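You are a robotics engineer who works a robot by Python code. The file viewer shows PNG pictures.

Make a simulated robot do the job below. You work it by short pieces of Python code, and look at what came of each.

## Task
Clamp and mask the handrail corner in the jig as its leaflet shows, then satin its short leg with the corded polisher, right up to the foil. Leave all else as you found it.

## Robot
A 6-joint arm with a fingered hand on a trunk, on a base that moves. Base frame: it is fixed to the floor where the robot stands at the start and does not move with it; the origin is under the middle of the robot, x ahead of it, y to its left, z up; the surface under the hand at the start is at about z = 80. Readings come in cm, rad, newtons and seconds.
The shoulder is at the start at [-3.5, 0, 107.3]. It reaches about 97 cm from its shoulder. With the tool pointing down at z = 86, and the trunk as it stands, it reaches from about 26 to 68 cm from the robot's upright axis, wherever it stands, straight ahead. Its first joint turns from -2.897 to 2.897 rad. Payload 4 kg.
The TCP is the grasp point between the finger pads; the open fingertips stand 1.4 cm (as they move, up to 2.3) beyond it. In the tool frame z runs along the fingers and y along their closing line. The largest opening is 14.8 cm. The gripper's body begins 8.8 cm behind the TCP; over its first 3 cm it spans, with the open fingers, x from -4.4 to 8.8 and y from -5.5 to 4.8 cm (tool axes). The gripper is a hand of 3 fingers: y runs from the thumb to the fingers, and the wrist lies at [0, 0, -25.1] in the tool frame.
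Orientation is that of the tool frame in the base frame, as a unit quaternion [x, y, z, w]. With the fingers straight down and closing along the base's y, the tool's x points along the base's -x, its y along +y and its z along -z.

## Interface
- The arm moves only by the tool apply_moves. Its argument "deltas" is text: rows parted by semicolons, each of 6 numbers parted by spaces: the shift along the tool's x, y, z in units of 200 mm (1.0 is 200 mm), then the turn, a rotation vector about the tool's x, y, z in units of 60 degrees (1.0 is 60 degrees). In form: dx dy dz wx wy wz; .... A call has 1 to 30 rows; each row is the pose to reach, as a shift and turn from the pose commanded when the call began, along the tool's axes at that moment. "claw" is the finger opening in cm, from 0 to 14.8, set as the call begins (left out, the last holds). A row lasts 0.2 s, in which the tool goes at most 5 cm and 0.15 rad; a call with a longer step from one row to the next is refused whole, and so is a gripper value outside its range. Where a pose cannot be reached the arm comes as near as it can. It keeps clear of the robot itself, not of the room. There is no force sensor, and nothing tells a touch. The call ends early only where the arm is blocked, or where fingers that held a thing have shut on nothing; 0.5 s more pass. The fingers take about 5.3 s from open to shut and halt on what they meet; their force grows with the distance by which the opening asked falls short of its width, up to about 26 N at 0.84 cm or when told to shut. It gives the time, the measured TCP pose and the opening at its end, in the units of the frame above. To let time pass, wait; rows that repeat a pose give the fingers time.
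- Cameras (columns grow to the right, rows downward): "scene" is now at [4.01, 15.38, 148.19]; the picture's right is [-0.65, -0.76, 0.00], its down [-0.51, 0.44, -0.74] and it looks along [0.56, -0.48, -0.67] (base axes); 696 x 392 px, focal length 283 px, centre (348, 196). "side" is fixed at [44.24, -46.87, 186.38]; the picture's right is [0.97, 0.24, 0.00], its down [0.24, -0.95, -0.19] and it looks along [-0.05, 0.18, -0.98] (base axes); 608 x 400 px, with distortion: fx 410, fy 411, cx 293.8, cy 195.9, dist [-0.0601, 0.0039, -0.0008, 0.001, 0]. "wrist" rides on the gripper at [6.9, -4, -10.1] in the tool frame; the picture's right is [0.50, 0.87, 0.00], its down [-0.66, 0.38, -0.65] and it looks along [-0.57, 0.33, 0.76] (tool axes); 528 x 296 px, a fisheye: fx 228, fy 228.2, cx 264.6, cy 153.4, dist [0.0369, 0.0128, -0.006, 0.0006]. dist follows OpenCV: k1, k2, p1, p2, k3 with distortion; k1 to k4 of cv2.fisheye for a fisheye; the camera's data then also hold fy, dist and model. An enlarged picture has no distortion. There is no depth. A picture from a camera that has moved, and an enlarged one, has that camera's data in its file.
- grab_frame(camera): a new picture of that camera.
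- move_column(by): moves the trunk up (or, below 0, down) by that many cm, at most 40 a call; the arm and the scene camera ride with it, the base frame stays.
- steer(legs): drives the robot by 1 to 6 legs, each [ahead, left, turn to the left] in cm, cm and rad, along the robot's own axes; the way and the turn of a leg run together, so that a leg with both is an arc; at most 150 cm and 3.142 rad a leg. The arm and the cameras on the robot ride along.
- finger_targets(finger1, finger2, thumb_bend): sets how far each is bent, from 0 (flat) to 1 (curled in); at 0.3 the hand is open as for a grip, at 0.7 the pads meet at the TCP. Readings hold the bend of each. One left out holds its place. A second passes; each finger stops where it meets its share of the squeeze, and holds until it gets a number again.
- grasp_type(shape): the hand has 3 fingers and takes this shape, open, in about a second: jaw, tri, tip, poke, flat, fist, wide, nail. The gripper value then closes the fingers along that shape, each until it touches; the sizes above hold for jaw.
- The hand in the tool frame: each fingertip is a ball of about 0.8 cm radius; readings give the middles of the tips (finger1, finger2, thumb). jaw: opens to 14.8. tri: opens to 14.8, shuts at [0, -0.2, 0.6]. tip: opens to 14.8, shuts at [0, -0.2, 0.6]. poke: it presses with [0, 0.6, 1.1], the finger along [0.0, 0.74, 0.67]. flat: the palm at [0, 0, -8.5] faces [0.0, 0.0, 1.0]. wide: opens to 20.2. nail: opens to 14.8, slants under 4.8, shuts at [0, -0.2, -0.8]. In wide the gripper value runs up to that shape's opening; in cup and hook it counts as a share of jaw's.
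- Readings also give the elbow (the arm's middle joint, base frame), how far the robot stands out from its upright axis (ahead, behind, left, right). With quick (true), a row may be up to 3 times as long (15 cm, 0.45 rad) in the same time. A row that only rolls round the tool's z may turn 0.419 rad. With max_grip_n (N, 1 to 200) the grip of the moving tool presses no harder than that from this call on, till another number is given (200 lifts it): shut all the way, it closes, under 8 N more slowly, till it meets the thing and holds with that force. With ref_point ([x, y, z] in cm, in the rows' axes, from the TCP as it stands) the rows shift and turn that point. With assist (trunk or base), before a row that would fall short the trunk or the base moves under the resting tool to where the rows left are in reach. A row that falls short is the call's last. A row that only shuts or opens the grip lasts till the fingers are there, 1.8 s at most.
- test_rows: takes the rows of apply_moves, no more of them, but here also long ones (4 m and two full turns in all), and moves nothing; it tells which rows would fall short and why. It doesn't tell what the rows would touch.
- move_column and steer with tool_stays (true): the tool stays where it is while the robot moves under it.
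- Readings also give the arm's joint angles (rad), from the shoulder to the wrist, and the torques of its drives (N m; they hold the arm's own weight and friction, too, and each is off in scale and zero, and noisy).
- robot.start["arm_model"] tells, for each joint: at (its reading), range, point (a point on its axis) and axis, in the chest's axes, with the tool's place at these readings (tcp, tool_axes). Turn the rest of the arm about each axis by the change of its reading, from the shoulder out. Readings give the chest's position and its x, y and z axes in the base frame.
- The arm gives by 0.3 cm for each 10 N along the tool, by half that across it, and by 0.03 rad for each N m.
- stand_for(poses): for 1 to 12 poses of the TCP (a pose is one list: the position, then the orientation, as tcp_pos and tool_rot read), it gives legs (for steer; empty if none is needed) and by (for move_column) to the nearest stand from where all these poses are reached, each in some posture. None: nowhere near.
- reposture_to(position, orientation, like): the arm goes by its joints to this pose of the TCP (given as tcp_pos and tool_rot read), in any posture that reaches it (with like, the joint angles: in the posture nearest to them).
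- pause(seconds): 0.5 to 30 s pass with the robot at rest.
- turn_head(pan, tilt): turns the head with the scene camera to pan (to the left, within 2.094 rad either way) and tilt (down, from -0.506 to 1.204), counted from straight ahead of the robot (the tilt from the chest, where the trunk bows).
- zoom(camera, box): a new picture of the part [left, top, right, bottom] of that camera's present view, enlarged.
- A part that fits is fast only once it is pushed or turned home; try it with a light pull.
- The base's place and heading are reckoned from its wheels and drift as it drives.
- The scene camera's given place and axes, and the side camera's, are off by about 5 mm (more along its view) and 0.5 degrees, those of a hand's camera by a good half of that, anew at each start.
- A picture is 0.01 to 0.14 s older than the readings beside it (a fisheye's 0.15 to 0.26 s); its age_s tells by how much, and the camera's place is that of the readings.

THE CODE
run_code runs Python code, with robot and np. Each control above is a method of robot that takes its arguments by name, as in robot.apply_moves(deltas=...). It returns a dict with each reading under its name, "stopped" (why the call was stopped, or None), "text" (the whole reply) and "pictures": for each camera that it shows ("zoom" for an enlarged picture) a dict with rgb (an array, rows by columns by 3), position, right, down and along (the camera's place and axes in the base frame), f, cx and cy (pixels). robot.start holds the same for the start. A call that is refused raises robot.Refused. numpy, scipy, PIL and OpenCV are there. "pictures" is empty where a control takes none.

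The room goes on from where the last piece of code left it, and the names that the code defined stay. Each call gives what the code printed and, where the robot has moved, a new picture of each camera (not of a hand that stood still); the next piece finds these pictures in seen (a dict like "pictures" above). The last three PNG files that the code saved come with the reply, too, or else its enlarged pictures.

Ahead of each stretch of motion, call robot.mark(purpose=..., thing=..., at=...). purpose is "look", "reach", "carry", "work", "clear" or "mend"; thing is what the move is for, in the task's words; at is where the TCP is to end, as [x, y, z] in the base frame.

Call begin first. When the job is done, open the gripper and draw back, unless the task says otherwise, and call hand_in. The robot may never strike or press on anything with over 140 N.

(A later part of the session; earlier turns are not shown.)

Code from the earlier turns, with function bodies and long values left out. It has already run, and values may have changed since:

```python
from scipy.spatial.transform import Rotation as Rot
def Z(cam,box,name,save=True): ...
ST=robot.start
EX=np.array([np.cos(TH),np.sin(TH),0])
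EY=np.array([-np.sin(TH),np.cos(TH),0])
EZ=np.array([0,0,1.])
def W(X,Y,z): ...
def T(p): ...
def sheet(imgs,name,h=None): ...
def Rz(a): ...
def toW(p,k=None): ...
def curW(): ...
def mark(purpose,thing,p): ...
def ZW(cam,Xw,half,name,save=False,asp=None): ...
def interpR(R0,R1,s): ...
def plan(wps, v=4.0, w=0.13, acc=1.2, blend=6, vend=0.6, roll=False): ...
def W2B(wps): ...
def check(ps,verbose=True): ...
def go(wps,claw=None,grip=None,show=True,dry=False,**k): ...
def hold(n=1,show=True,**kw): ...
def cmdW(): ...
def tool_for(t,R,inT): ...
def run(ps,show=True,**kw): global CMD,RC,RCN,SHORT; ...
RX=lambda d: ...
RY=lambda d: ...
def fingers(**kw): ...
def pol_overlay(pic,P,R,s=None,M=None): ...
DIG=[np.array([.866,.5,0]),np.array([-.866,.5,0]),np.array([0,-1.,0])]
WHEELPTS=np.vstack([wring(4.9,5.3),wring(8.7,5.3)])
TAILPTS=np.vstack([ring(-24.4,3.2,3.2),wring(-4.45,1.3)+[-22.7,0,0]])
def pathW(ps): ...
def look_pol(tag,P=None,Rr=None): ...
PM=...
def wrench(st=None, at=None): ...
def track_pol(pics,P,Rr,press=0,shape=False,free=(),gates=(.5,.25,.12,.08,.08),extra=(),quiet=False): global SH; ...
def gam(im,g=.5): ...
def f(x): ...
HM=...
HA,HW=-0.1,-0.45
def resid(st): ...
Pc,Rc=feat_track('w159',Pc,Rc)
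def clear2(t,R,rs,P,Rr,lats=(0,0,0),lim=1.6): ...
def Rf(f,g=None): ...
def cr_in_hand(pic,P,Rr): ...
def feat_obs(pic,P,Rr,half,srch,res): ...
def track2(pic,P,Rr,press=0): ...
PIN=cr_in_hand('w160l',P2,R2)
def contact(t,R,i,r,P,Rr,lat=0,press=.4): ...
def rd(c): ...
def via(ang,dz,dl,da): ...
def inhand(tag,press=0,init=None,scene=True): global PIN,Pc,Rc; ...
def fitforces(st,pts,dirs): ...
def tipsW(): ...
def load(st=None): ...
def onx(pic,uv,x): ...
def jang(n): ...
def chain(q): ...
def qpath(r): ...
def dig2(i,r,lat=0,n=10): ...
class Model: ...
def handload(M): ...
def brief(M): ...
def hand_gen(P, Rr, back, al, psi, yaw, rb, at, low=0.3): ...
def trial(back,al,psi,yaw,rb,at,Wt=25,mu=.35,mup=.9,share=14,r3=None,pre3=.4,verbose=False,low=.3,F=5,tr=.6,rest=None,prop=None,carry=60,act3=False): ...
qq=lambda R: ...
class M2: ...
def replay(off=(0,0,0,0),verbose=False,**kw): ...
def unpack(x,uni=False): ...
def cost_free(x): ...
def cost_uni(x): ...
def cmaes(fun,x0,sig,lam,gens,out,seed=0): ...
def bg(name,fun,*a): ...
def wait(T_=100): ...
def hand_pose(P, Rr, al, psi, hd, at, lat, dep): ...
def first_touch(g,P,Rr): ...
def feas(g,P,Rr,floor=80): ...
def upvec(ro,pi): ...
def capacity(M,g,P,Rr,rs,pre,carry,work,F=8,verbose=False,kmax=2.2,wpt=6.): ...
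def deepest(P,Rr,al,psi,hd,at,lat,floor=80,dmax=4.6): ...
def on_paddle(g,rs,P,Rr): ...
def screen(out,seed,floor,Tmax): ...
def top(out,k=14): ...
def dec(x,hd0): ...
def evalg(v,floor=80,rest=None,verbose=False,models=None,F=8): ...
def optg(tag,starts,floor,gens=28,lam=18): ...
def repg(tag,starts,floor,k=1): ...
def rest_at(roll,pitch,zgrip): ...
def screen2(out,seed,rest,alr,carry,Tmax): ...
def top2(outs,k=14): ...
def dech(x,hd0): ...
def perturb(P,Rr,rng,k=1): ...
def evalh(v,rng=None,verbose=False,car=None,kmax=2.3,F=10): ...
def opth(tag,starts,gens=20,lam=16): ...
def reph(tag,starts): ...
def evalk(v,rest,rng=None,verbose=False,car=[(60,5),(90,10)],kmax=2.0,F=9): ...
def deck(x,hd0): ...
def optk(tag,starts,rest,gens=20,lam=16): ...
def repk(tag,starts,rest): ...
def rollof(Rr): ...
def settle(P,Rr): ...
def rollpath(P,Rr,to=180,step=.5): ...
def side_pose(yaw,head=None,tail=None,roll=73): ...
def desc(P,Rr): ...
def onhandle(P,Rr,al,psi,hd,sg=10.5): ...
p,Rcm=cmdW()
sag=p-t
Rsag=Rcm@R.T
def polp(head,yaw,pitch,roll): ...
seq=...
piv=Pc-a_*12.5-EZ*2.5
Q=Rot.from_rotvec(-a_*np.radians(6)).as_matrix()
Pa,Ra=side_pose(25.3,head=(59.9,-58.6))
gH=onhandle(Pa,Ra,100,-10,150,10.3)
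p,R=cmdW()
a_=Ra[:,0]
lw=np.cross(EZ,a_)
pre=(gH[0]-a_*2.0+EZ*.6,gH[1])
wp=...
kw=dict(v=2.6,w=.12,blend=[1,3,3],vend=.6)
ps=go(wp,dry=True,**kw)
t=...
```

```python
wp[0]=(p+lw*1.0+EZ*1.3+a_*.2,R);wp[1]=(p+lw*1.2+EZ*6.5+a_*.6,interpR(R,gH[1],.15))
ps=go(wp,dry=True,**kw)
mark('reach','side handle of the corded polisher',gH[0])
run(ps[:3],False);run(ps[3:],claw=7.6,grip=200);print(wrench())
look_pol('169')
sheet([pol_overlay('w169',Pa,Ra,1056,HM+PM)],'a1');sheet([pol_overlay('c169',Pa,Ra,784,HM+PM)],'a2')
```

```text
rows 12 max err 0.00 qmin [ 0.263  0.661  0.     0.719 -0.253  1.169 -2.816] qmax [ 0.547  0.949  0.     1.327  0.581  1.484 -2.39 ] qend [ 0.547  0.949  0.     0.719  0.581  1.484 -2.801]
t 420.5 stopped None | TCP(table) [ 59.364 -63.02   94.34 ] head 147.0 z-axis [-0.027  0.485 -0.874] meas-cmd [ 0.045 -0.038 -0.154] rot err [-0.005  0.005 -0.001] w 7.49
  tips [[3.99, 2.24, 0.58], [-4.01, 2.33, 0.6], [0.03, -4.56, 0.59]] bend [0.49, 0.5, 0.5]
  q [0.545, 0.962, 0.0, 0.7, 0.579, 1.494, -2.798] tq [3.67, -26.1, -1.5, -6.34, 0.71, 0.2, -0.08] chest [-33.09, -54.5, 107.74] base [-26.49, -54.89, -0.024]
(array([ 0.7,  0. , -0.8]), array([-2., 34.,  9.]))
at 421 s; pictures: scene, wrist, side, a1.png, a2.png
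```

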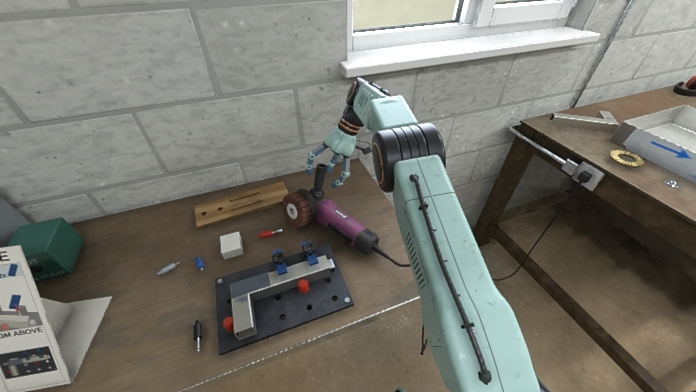

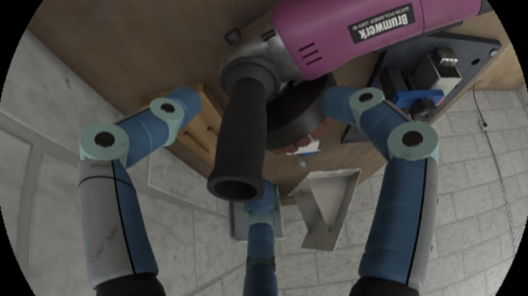

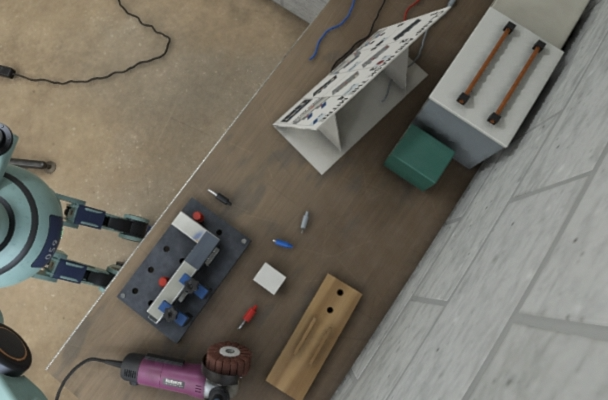

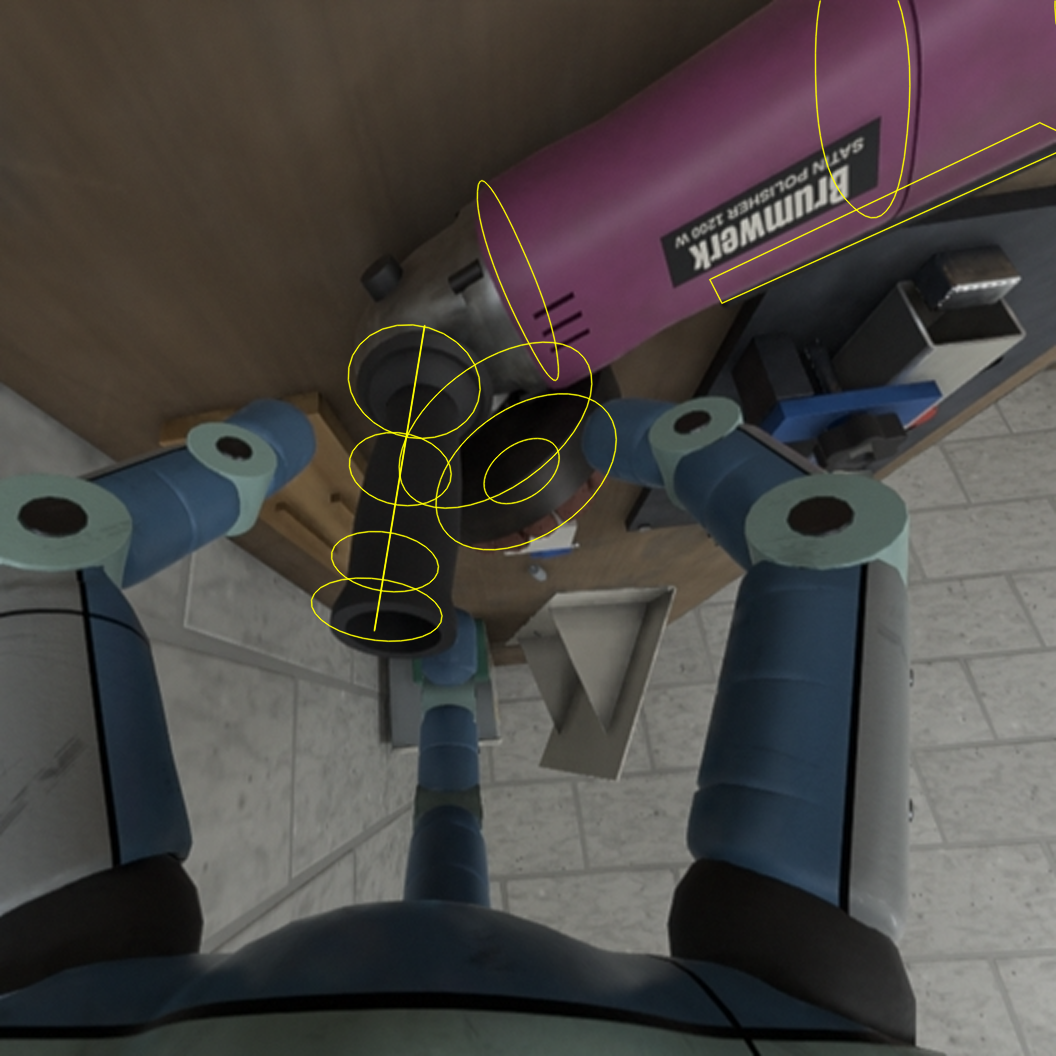

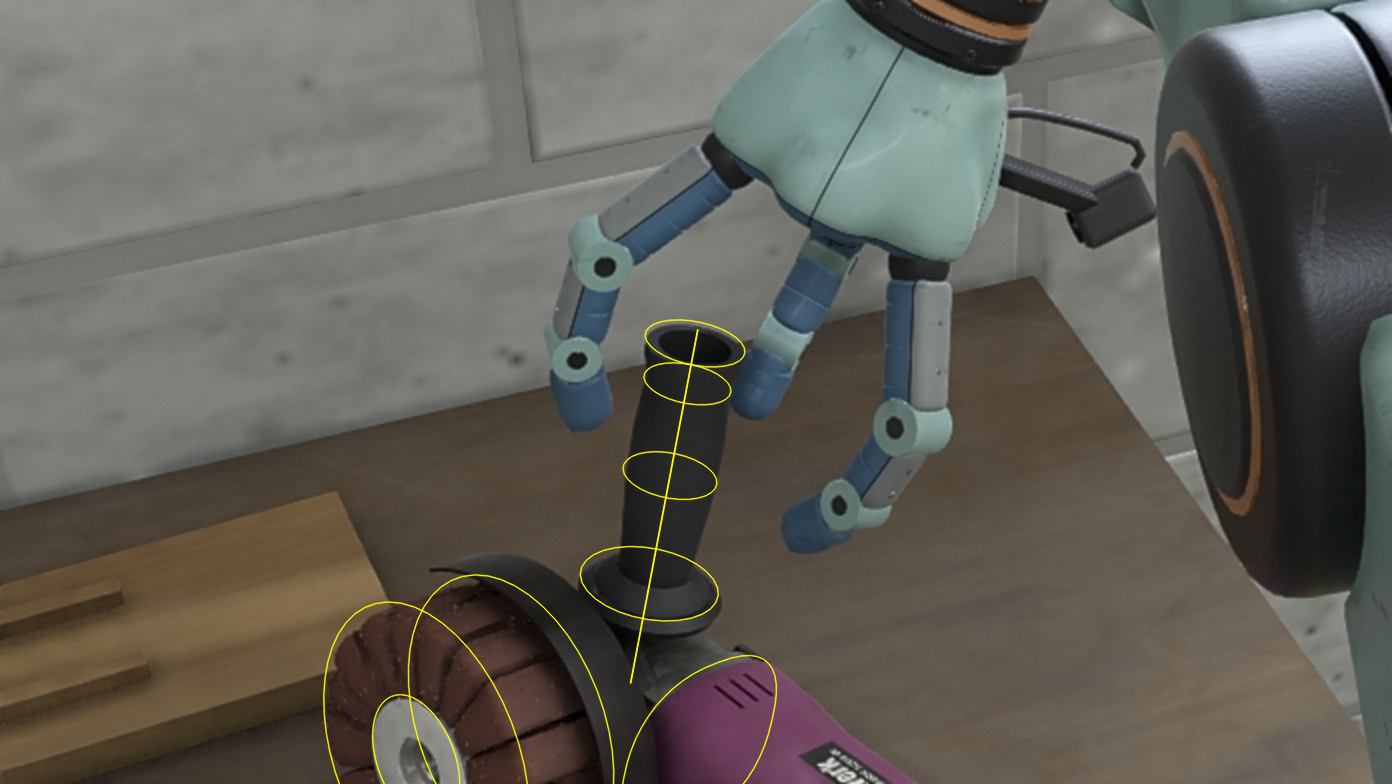

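```python
Pa=Pa-Ra[:,0]*.25+Ra[:,1]*.1
gH=onhandle(Pa,Ra,100,-10,150,9.5);HIN=(gH[1].T@(Pa-gH[0]),gH[1].T@Ra)
go([(gH[0]+EZ*.1,gH[1])],v=1.2,vend=.5,claw=5.0,grip=200,show=False);hold(1,claw=0);print(wrench())
tl=T(Pa-Ra[:,0]*24);P1_,R1_=side_pose(21,tail=(tl[0]-.5,tl[1]+1.1),roll=94);print(desc(P1_,R1_))
Pm_,Rm_=side_pose(24.5,tail=(tl[0]-.25,tl[1]+.55),roll=83)
wp=[(tool_for(Pm_,Rm_,HIN)[0]+EZ*1.0,tool_for(Pm_,Rm_,HIN)[1]),(tool_for(P1_,R1_,HIN)[0]+EZ*1.4-R1_[:,0]*.25,tool_for(P1_,R1_,HIN)[1])]
tp=np.array(ST['fingertips']);print([round(float(tp[k]@DIG[k]),2) for k in range(3)])
if ST['gripper_width']>1.8 and ST['gripper_width']<3.8:
    mark('work','corded polisher',W(58,-49,90))
    go(wp,v=1.0,w=.07,acc=.4,vend=.3);print(wrench())
t,R=curW();Pe,Re=t+R@HIN[0],R@HIN[1];print(desc(Pe,Re))
look_pol('170');sheet([pol_overlay('w170',Pe,Re,1056,HM+PM)],'a1');ZW('scene',W(54,-63,86),90,'c170');sheet([pol_overlay('c170',Pe,Re,784,HM+PM)],'a2')
```

```text
t 423.8 stopped None | TCP(table) [ 60.572 -62.034  92.99 ] head 147.0 z-axis [-0.029  0.481 -0.876] meas-cmd [-0.201 -0.105 -0.301] rot err [-0.004  0.009 -0.   ] w 2.56
  tips [[1.86, 0.99, 0.48], [-1.94, 0.93, 0.6], [-0.02, -1.49, 0.45]] bend [0.63, 0.63, 0.65]
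  q [0.525, 1.047, 0.0, 0.557, 0.574, 1.534, -2.747] tq [2.38, -30.46, -1.21, -8.44, 1.8, -0.47, -0.04] chest [-33.1, -54.5, 107.73] base [-26.49, -54.89, -0.024]
(array([ 0.9, -2.8, -5.1]), array([ 25., 117.,  59.]))
head [ 59.4 -59.5  85.6] grip [ 48.8 -63.6  84.5] tail [ 37.1 -68.   83.2] yaw 20.9 roll 92.3
[2.11, 2.15, 1.49]
rows 9 max err 0.00 qmin [ 0.418  0.601  0.     0.638  0.368  0.976 -2.792] qmax [ 0.521  0.998  0.     1.242  0.57   1.482 -2.701] qend [ 0.418  0.601  0.     1.242  0.368  0.976 -2.701]
t 426.1 stopped None | TCP(table) [ 58.307 -60.223  97.01 ] head 140.0 z-axis [ 0.208  0.219 -0.953] meas-cmd [ 0.179 -0.06  -0.038] rot err [ 0.001 -0.001  0.007] w 2.48
  tips [[2.01, 0.98, 0.64], [-1.96, 1.07, 0.58], [0.02, -1.39, 0.44]] bend [0.62, 0.63, 0.65]
  q [0.419, 0.602, 0.0, 1.243, 0.372, 0.974, -2.7] tq [3.35, -33.47, -1.44, -13.14, 1.42, -0.99, -0.01] chest [-33.01, -54.57, 107.85] base [-26.49, -54.89, -0.024]
(array([ -2.2,  -0.1, -17.1]), array([-22., -12.,  -7.]))
head [ 59.4 -59.7  87. ] grip [ 48.7 -63.7  85.8] tail [ 37.  -68.   84.6] yaw 20.5 roll 92.3
at 426 s; pictures: scene, wrist, side, a1.png, a2.png
```

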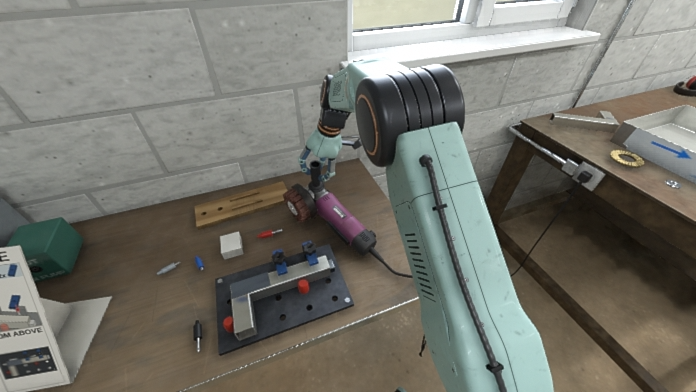

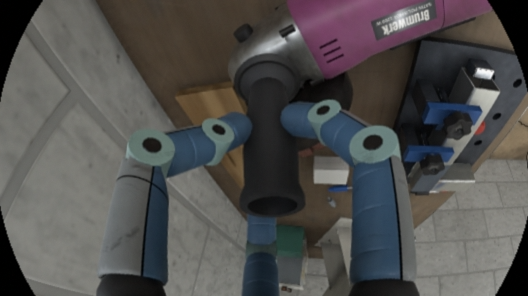

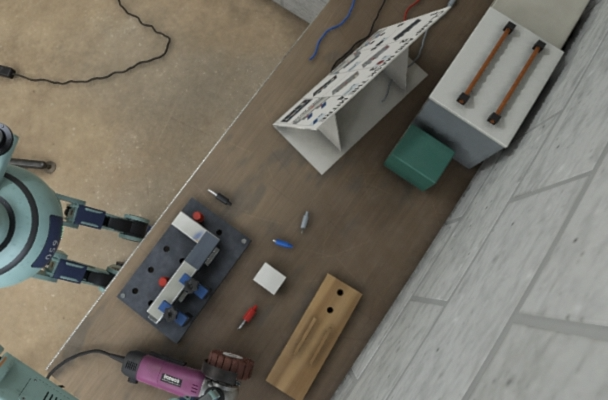

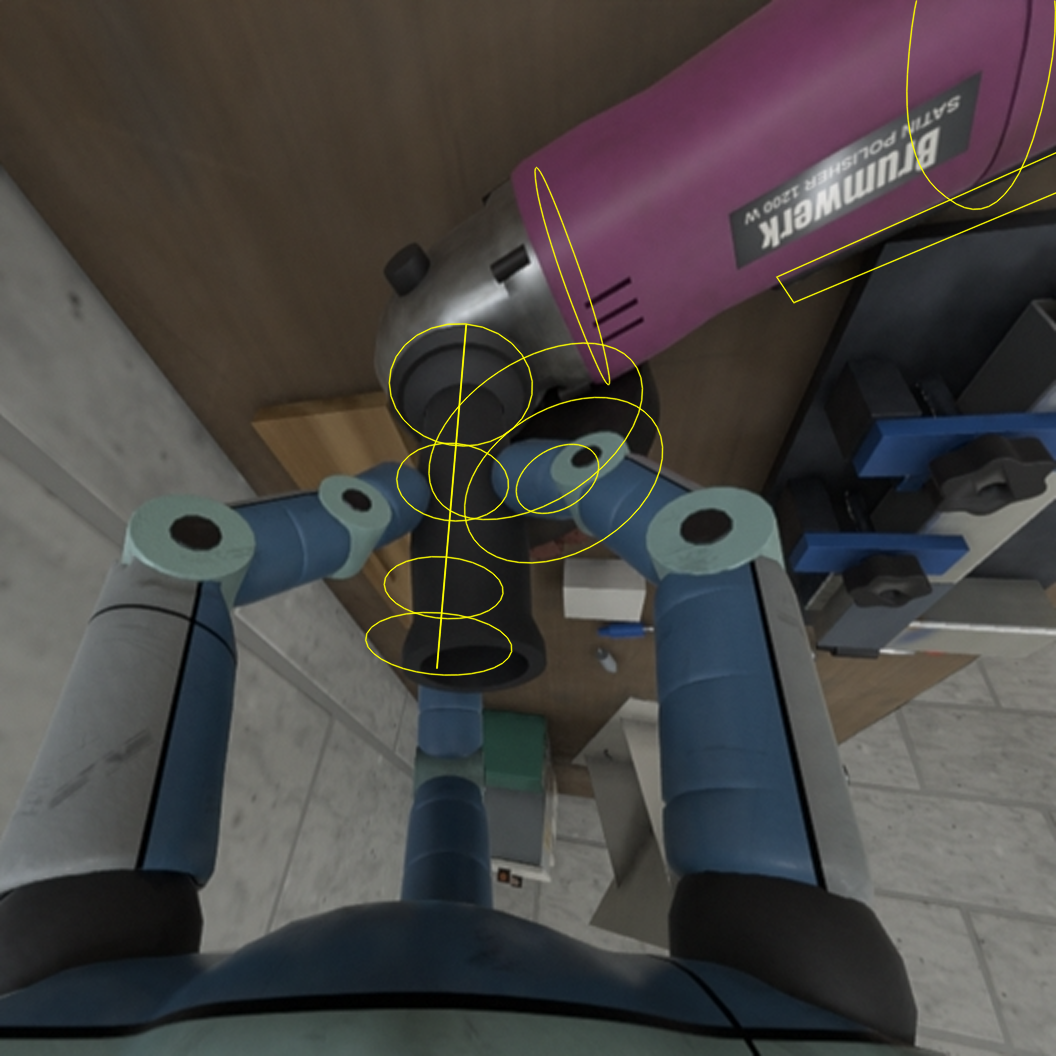

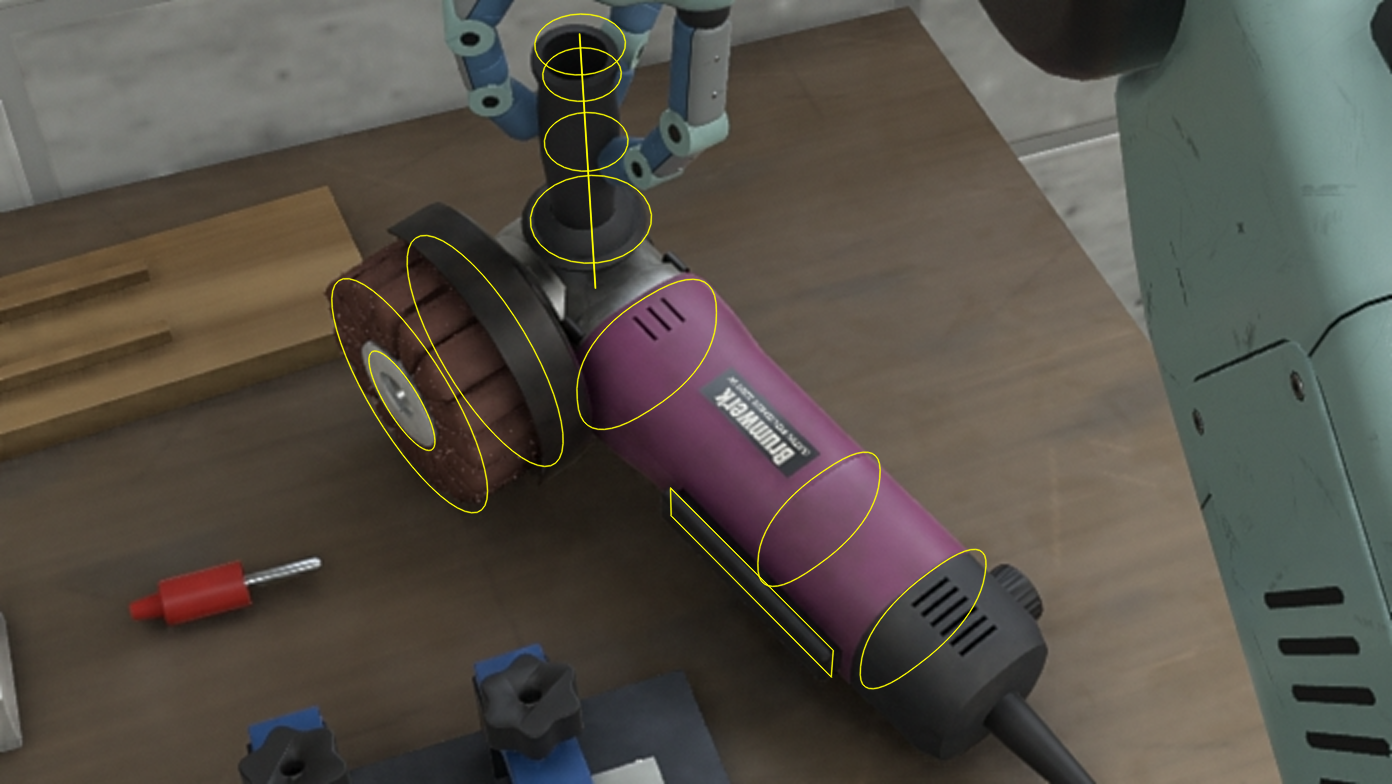

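```python
t,R=curW();print(fitforces(ST,[t+R[:,2]*.6],[EZ]),resid(ST))
s_=ZW('side',W(52,-62,85),60,'s170')
P2,R2=track_pol(['c170'],Pe-EZ*.1,Rot.from_rotvec(-np.cross(EZ,Re[:,0])*np.radians(3)).as_matrix()@Re);print(desc(P2,R2))
P2,R2=track_pol(['w170','c170','s170'],P2,R2);print(desc(P2,R2))
P3,R3=track_pol(['w170'],P2,R2);print(desc(P3,R3))
tp=tipsW();print(((tp-P2)@R2).round(2),(P2+TAILPTS@R2.T)[:,2].min(),(P2+WHEELPTS@R2.T)[:,2].min())
sheet([pol_overlay('w170',P2,R2,800,HM+PM)],'a1');sheet([pol_overlay('c170',P2,R2,784,HM+PM)],'a2');sheet([pol_overlay('s170',P2,R2,784,HM+PM)],'a3')
```

```text
(array([-17.9]), array([0.4]), 10.6) [  0.468 -11.428  -7.083   1.22   -0.961   0.007]
res 0.015 {'c170': [89, 44, 38]} axis@grip [ 47.698 -63.411  86.447] a [0.94  0.326 0.098] roll 101.2
head [ 58.8 -59.6  87.6] grip [ 48.  -63.3  86.5] tail [ 36.2 -67.4  85.2] yaw 19.2 roll 101.2
res 0.008 {'w170': [0, 67, 0], 'c170': [83, 5, 34], 's170': [2, 42, 0]} axis@grip [ 48.362 -63.211  86.321] a [0.914 0.362 0.183] roll 88.4
head [ 59.1 -58.9  88.5] grip [ 48.6 -63.1  86.4] tail [ 37.2 -67.6  84.1] yaw 21.6 roll 88.4
res 0.005 {'w170': [2, 76, 0]} axis@grip [ 49.321 -62.711  86.395] a [0.916 0.337 0.218] roll 88.9
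head [ 60.1 -58.7  89. ] grip [ 49.6 -62.6  86.5] tail [ 38.1 -66.8  83.7] yaw 20.2 roll 88.9
[[-1.83 -0.65  7.78]
 [ 1.6   1.26  8.36]
 [ 1.01 -1.84  8.13]] 80.86569670910428 83.32643573804884
at 426 s; pictures: a1.png, a2.png, a3.png
```

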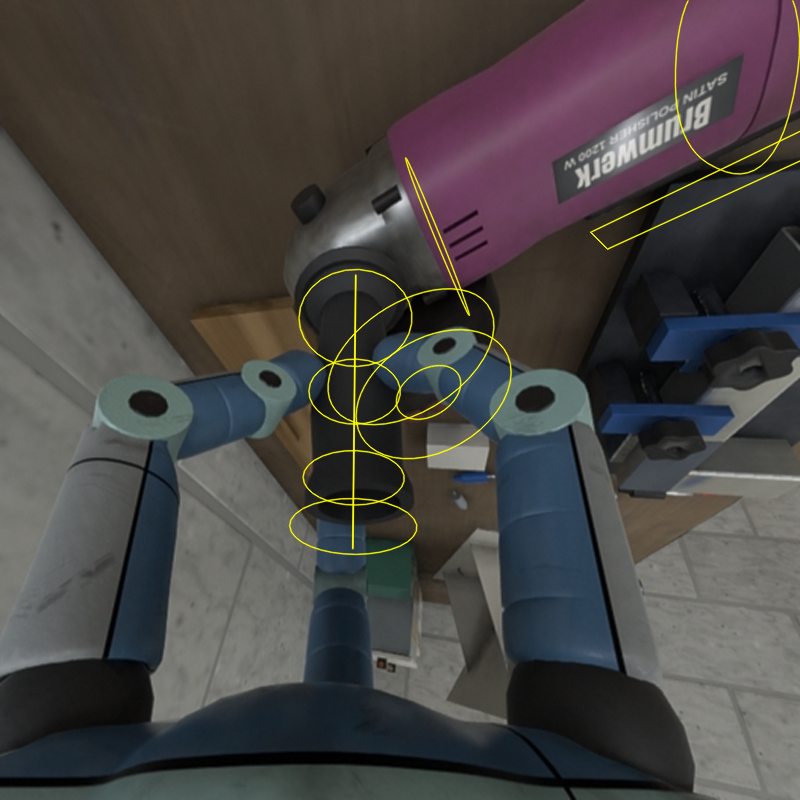

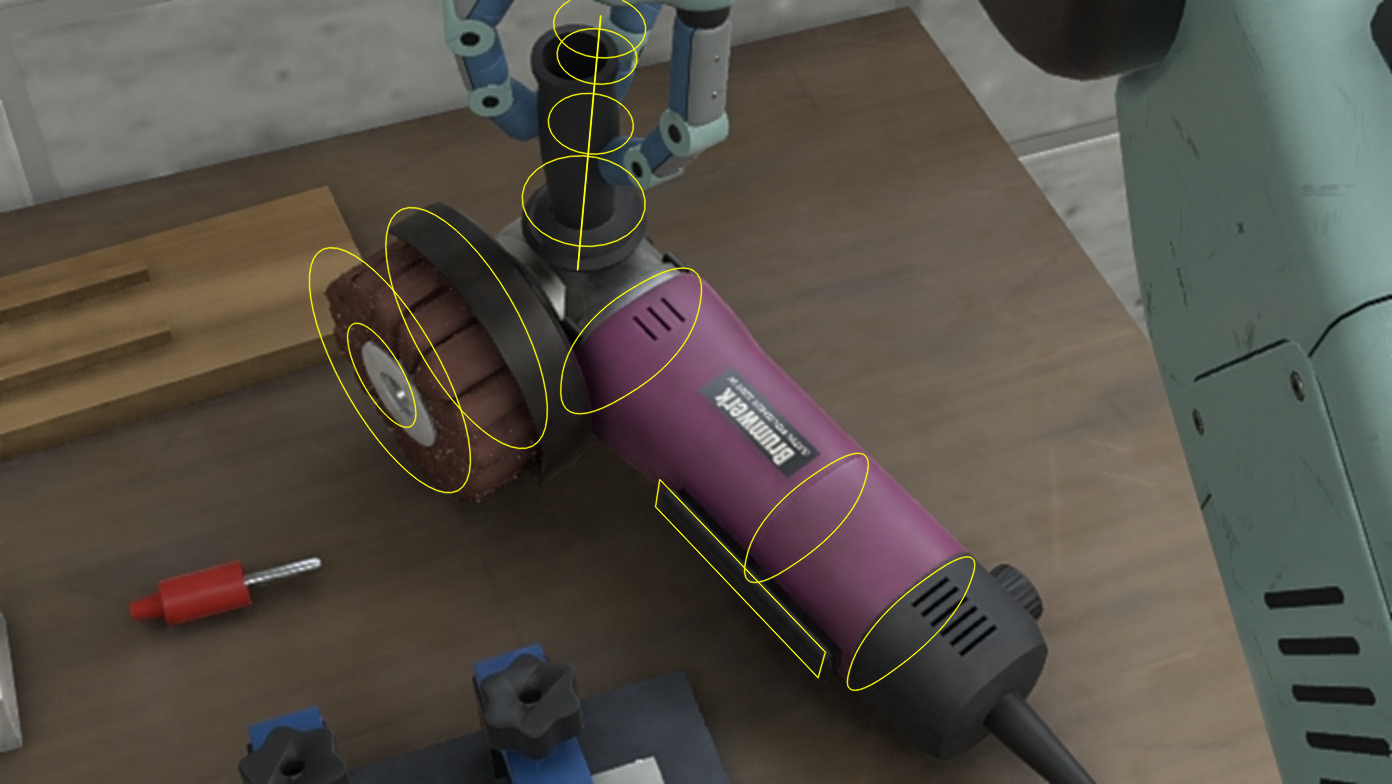

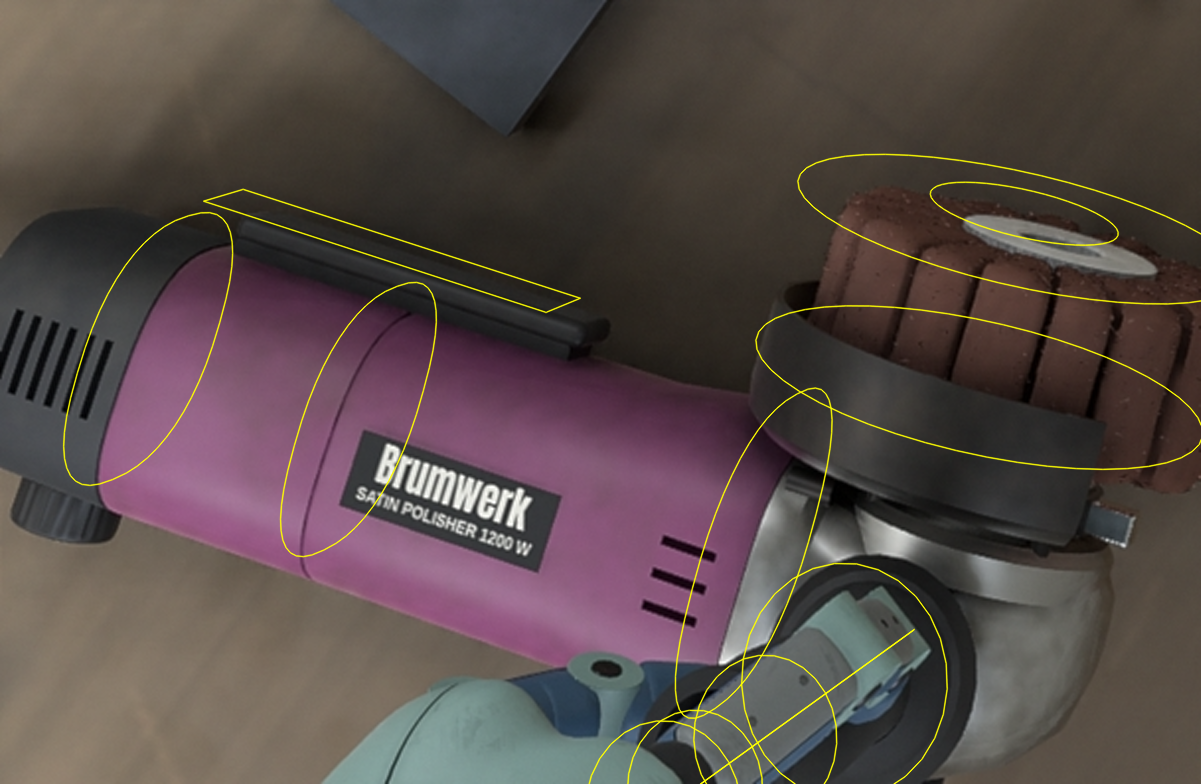

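```python
gp=tipsW().mean(0);Q=Rot.from_rotvec(-np.cross(EZ,Re[:,0])*np.radians(3.5)).as_matrix();R2=Q@Re;P2=gp-R2@[HA,HW+.1,9.6];print(desc(P2,R2),(P2+TAILPTS@R2.T)[:,2].min(),(P2+WHEELPTS@R2.T)[:,2].min())
sheet([pol_overlay('w170',P2,R2,700,HM+PM),pol_overlay('c170',P2,R2,700,HM+PM)],'a1',700);sheet([pol_overlay('s170',P2,R2,784,HM+PM)],'a2')
z=ZW('side',P2+R2@[-15,3,0],22,'pad170');sheet([gam(z['rgb'],.55)],'a3',700)
p,Rcm=cmdW();HIN=(Rcm.T@(P2-p),Rcm.T@R2);tl=T(P2-R2[:,0]*24)
Pb_,Rb_=side_pose(-11,tail=(tl[0],tl[1]),roll=93);RP=rollpath(Pb_,Rb_)
for ro,P,Rr in RP[::25]+RP[-1:]: print(desc(P,Rr),'tcp',T(tool_for(P,Rr,HIN)[0]).round(1))
```

```text
head [ 59.8 -59.4  87. ] grip [ 49.2 -63.4  85.2] tail [ 37.6 -67.7  83.1] yaw 20.5 roll 92.3 79.91377773170785 81.37283521125735
head [ 60.7 -72.4  85.5] grip [ 49.5 -70.2  84.4] tail [ 37.3 -67.8  83.2] yaw -11.1 roll 91.4 tcp [ 59.5 -72.4  95.7]
head [ 60.5 -71.   87.1] grip [ 49.3 -69.1  85.3] tail [ 37.2 -67.1  83.2] yaw -9.5 roll 103.4 tcp [ 59.  -68.9  97. ]
head [ 60.3 -69.3  88.5] grip [ 49.2 -67.9  85.9] tail [ 37.1 -66.4  83.2] yaw -7.1 roll 115.7 tcp [ 58.6 -65.1  97.6]
head [ 60.1 -67.4  89.4] grip [ 49.  -66.6  86.4] tail [ 37.  -65.7  83.1] yaw -4.1 roll 128.3 tcp [ 58.2 -61.3  97.4]
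head [ 59.9 -65.2  90. ] grip [ 48.9 -65.1  86.7] tail [ 37.  -65.   83.1] yaw -0.5 roll 141.2 tcp [ 57.9 -57.6  96.5]
head [ 59.8 -63.   90.2] grip [ 48.8 -63.7  86.8] tail [ 36.9 -64.4  83.1] yaw 3.3 roll 154.3 tcp [ 57.7 -54.2  94.8]
head [ 59.7 -60.8  90. ] grip [ 48.8 -62.2  86.7] tail [ 36.9 -63.7  83.1] yaw 7.2 roll 167.3 tcp [ 57.5 -51.2  92.6]
head [ 59.4 -58.7  89.8] grip [ 48.6 -60.7  86.6] tail [ 36.8 -63.   83.1] yaw 10.8 roll 180.3 tcp [ 57.2 -48.7  90.2]
head [ 59.4 -58.7  89.8] grip [ 48.6 -60.7  86.6] tail [ 36.8 -63.   83.1] yaw 10.8 roll 180.3 tcp [ 57.2 -48.7  90.2]
at 426 s; pictures: a1.png, a2.png, a3.png
```

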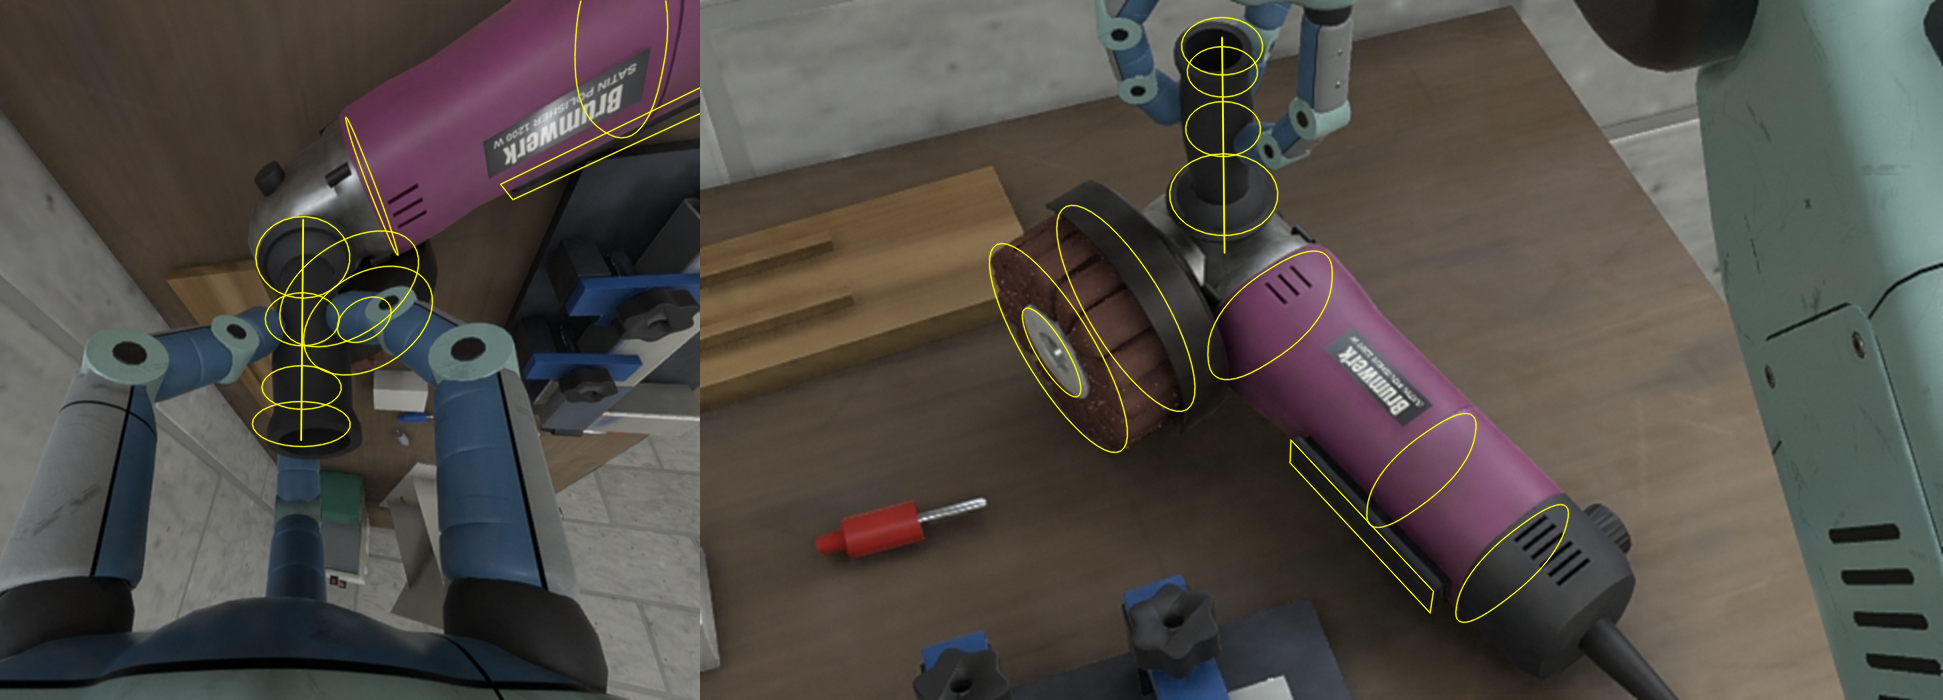

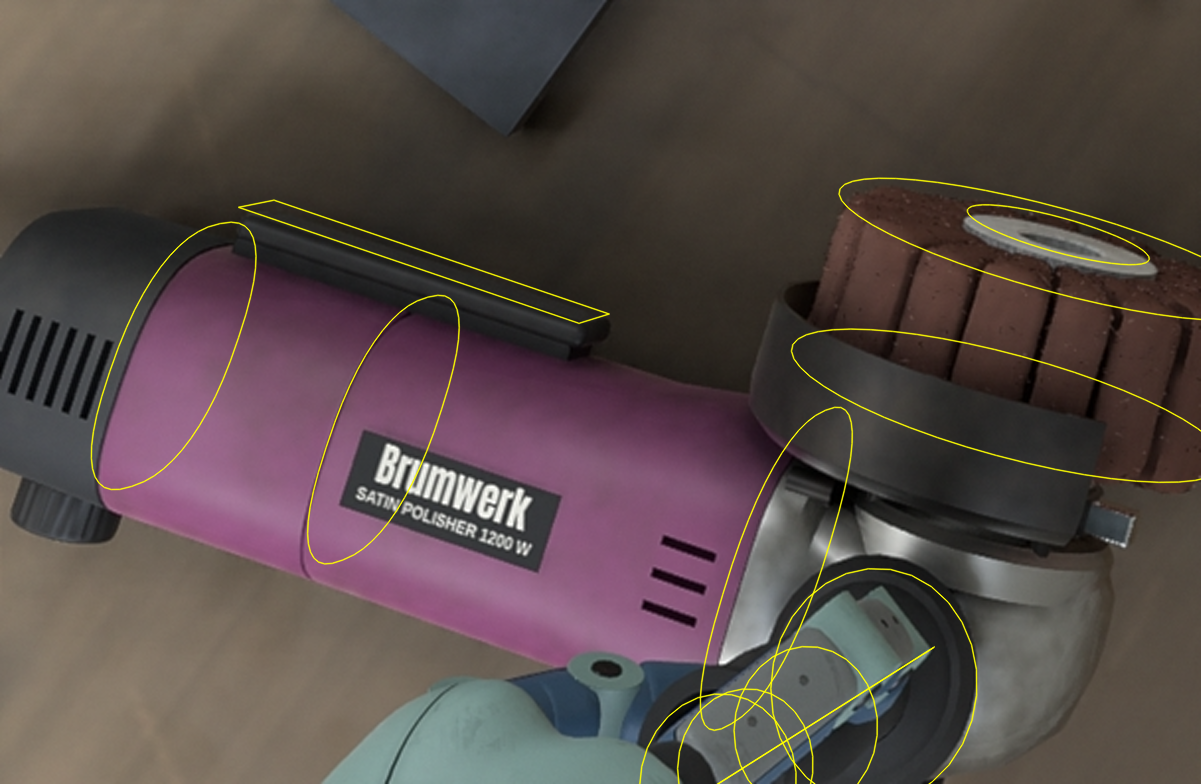

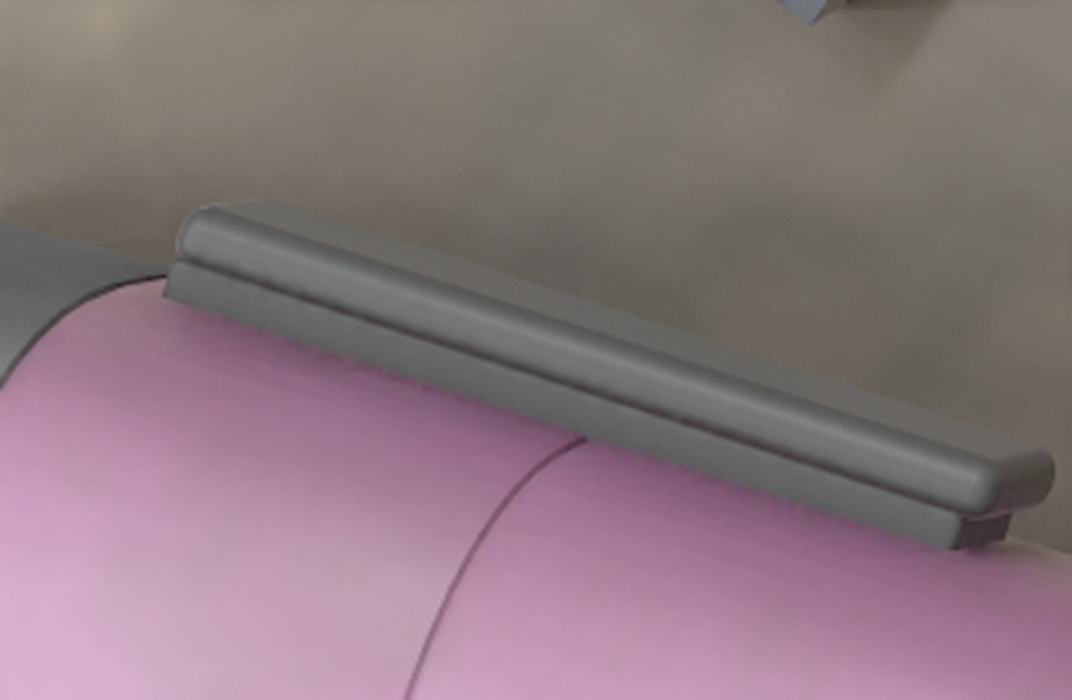

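```python
tl=T(P2-R2[:,0]*24)+[0,-.35,0]
Pb_,Rb_=side_pose(-18,tail=(tl[0],tl[1]),roll=93);RP=rollpath(Pb_,Rb_)
def onh(P,Rr,f):
    t_,R_=tool_for(P,Rr,HIN);c=t_+R_[:,2]*.6;Q=Rot.from_rotvec(-Rr[:,1]*np.radians(8*f)).as_matrix();return c+Q@(t_-c),Q@R_
p,Rcm=cmdW();piv=W(tl[0],tl[1],80)
sw=[(piv+Rz(np.radians(d_))@(p-piv)+EZ*dz,Rz(np.radians(d_))@Rcm) for d_,dz in [(-10,-.2),(-20,-.4),(-30,-.55),(-37.5,-.8)]]
ro_=[onh(P,Rr,(r_-91)/89) for r_,P,Rr in RP[::16]+RP[-1:]]
ps=go(sw+ro_,dry=True,v=2.2,w=.09);print(desc(*RP[-1][1:]))
t_,R_=ro_[-1];print('wrist',T(t_-R_[:,2]*25.1),RP[-1][2].T@-R_[:,2])
Pf,Rf_=RP[-1][1:]
for al,psi in [(115,-2),(122,-5)]:
    gB=hand_pose(Pf,Rf_,al,psi,122,-11.4,-1,4.7);print('barrel grip wrist',T(gB[0]-gB[1][:,2]*25.1))
    wk=[hand_pose(*polp((X_,-40.3,90.6),0,5,90),al,psi,122,-11.4,-1,4.7) for X_ in (34.3,25.7)]
    e,Q=check(plan(W2B(sw+ro_+[gB]))),None;print(e[0],e[1][-1])
    e=check(plan(W2B(sw+ro_+[gB]+wk)));print([T(w_[0]-w_[1][:,2]*25.1) for w_ in wk])
s0=Z('side',[0,100,230,400],'s170b',False); sheet([s0['rgb']],'a1',900)
print(T(toW(np.array([-26.49,-54.89,0]))),T(toW(np.array(ST['chest position']))),np.degrees(np.arctan2(*T(toW(np.array([1,-.024,0.]))-toW(np.zeros(3)))[[1,0]])))
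```

```text
rows 28 max err 0.00 qmin [-0.178  0.563  0.     0.762 -1.429  0.828 -2.684] qmax [ 0.593  1.253  0.     1.332  0.367  1.667 -1.075] qend [-0.178  1.253  0.     0.762 -1.429  1.667 -1.171]
head [ 60.4 -61.7  89.8] grip [ 49.3 -62.5  86.6] tail [ 37.4 -63.3  83.1] yaw 3.8 roll 180.3
wrist [ 50.581 -28.194  92.458] [-0.248 -0.172  0.953]
barrel grip wrist [ 44.924 -44.627  95.483]
rows 28 max err 0.00 qmin [-0.168  0.564  0.     0.854 -1.407  0.828 -2.688] qmax [ 0.587  1.202  0.     1.525  0.368  1.637 -1.076] qend [ 0.022  0.881  0.     1.525 -1.274  1.278 -1.279]
3.7595110014989523e-10 [ 0.022  0.881  0.     1.525 -1.274  1.278 -1.279]
rows 43 max err 2.24 qmin [-0.196  0.086  0.     0.853 -1.406  0.38  -3.002] qmax [ 0.587  1.201  0.     2.549  1.043  1.636 -1.076] qend [-0.196  0.086  0.     2.549  1.043  0.38  -3.002]
[array([ 23.808, -49.822, 109.642]), array([ 15.208, -49.822, 109.642])]
barrel grip wrist [ 43.405 -46.07   97.204]
rows 28 max err 0.00 qmin [-0.168  0.564  0.     0.855 -1.407  0.828 -2.688] qmax [ 0.586  1.194  0.     1.621  0.368  1.627 -1.076] qend [ 0.038  0.813  0.     1.621 -1.318  1.13  -1.237]
3.752486900853336e-10 [ 0.038  0.813  0.     1.621 -1.318  1.13  -1.237]
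rows 42 max err 5.15 qmin [-0.203  0.038  0.     0.848 -1.405  0.353 -3.002] qmax [ 0.587  1.187  0.     2.552  1.097  1.621 -1.076] qend [-0.203  0.038  0.     2.552  1.097  0.392 -3.002]
[array([ 22.628, -51.917, 108.389]), array([ 14.028, -51.917, 108.389])]
[ -4.922 -61.245   0.   ] [-11.127 -63.273 107.85 ] 19.53382074558112
at 426 s; pictures: a1.png
```

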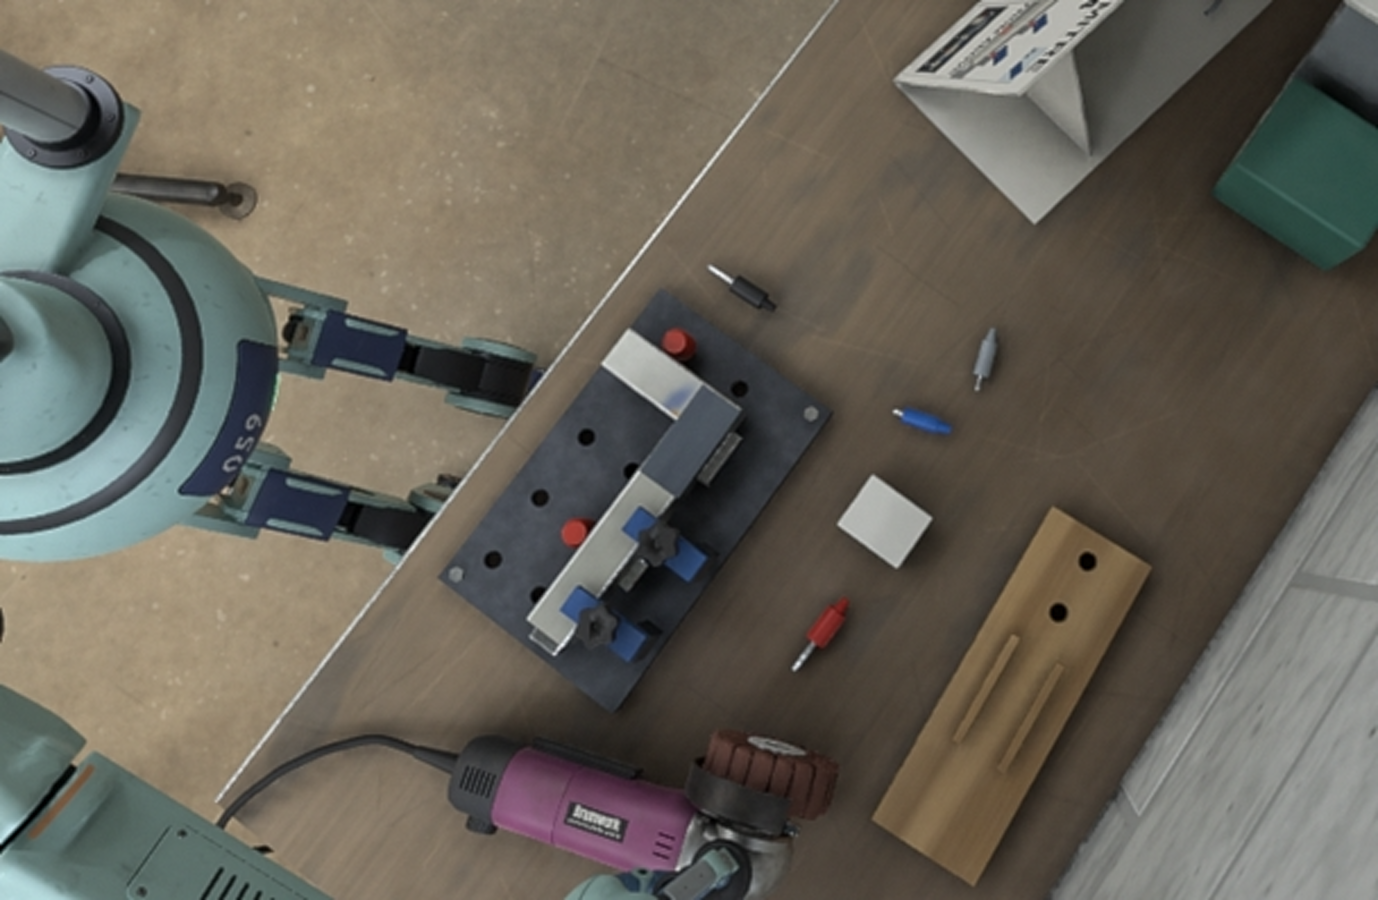

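```python
RPs=[x for x in RP if x[0]<141]
ro_=[onh(P,Rr,(r_-91)/89) for r_,P,Rr in RPs[::16]];ro_=[(t_+EZ*.15,R_) for t_,R_ in ro_];k_=(len(ro_)-1)*16
mark('work','corded polisher',onh(*RP[-1][1:],1)[0])
go(sw+ro_,v=2.0,w=.085,acc=.6,vend=.4);print(wrench())
Pe,Re=RP[k_][1:];print(desc(Pe,Re))
look_pol('171');sheet([pol_overlay('w171',Pe,Re,800,HM+PM)],'a1');ZW('scene',W(52,-61,86),100,'c171');sheet([pol_overlay('c171',Pe,Re,784,HM+PM)],'a2');ZW('side',W(52,-61,86),80,'s171');sheet([pol_overlay('s171',Pe,Re,784,HM+PM)],'a3')
```

```text
rows 24 max err 0.00 qmin [ 0.05   0.561  0.     1.202 -0.939  0.831 -2.69 ] qmax [ 0.602  0.691  0.     1.33   0.368  1.108 -1.149] qend [ 0.05   0.691  0.     1.266 -0.939  1.108 -1.149]
t 431.4 stopped None | TCP(table) [ 59.196 -61.039  97.71 ] head 107.7 z-axis [ 0.316 -0.661 -0.681] meas-cmd [0.3   0.019 0.91 ] rot err [-0.004 -0.013  0.011] w 2.47
  tips [[1.99, 0.86, 0.6], [-1.81, 1.15, 0.4], [0.02, -1.39, 0.44]] bend [0.63, 0.64, 0.65]
  q [0.052, 0.679, 0.0, 1.262, -0.934, 1.105, -1.157] tq [-0.3, -23.23, -1.49, -7.23, -0.88, -0.53, 0.03] chest [-33.05, -54.52, 107.83] base [-26.49, -54.89, -0.024]
(array([-3.3, -3.3,  0.5]), array([56., 48., -7.]))
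head [ 60.1 -68.7  90. ] grip [ 49.1 -67.1  86.7] tail [ 37.3 -65.4  83.1] yaw -8.1 roll 139.1
at 431 s; pictures: scene, wrist, side, a1.png, a2.png, a3.png
```

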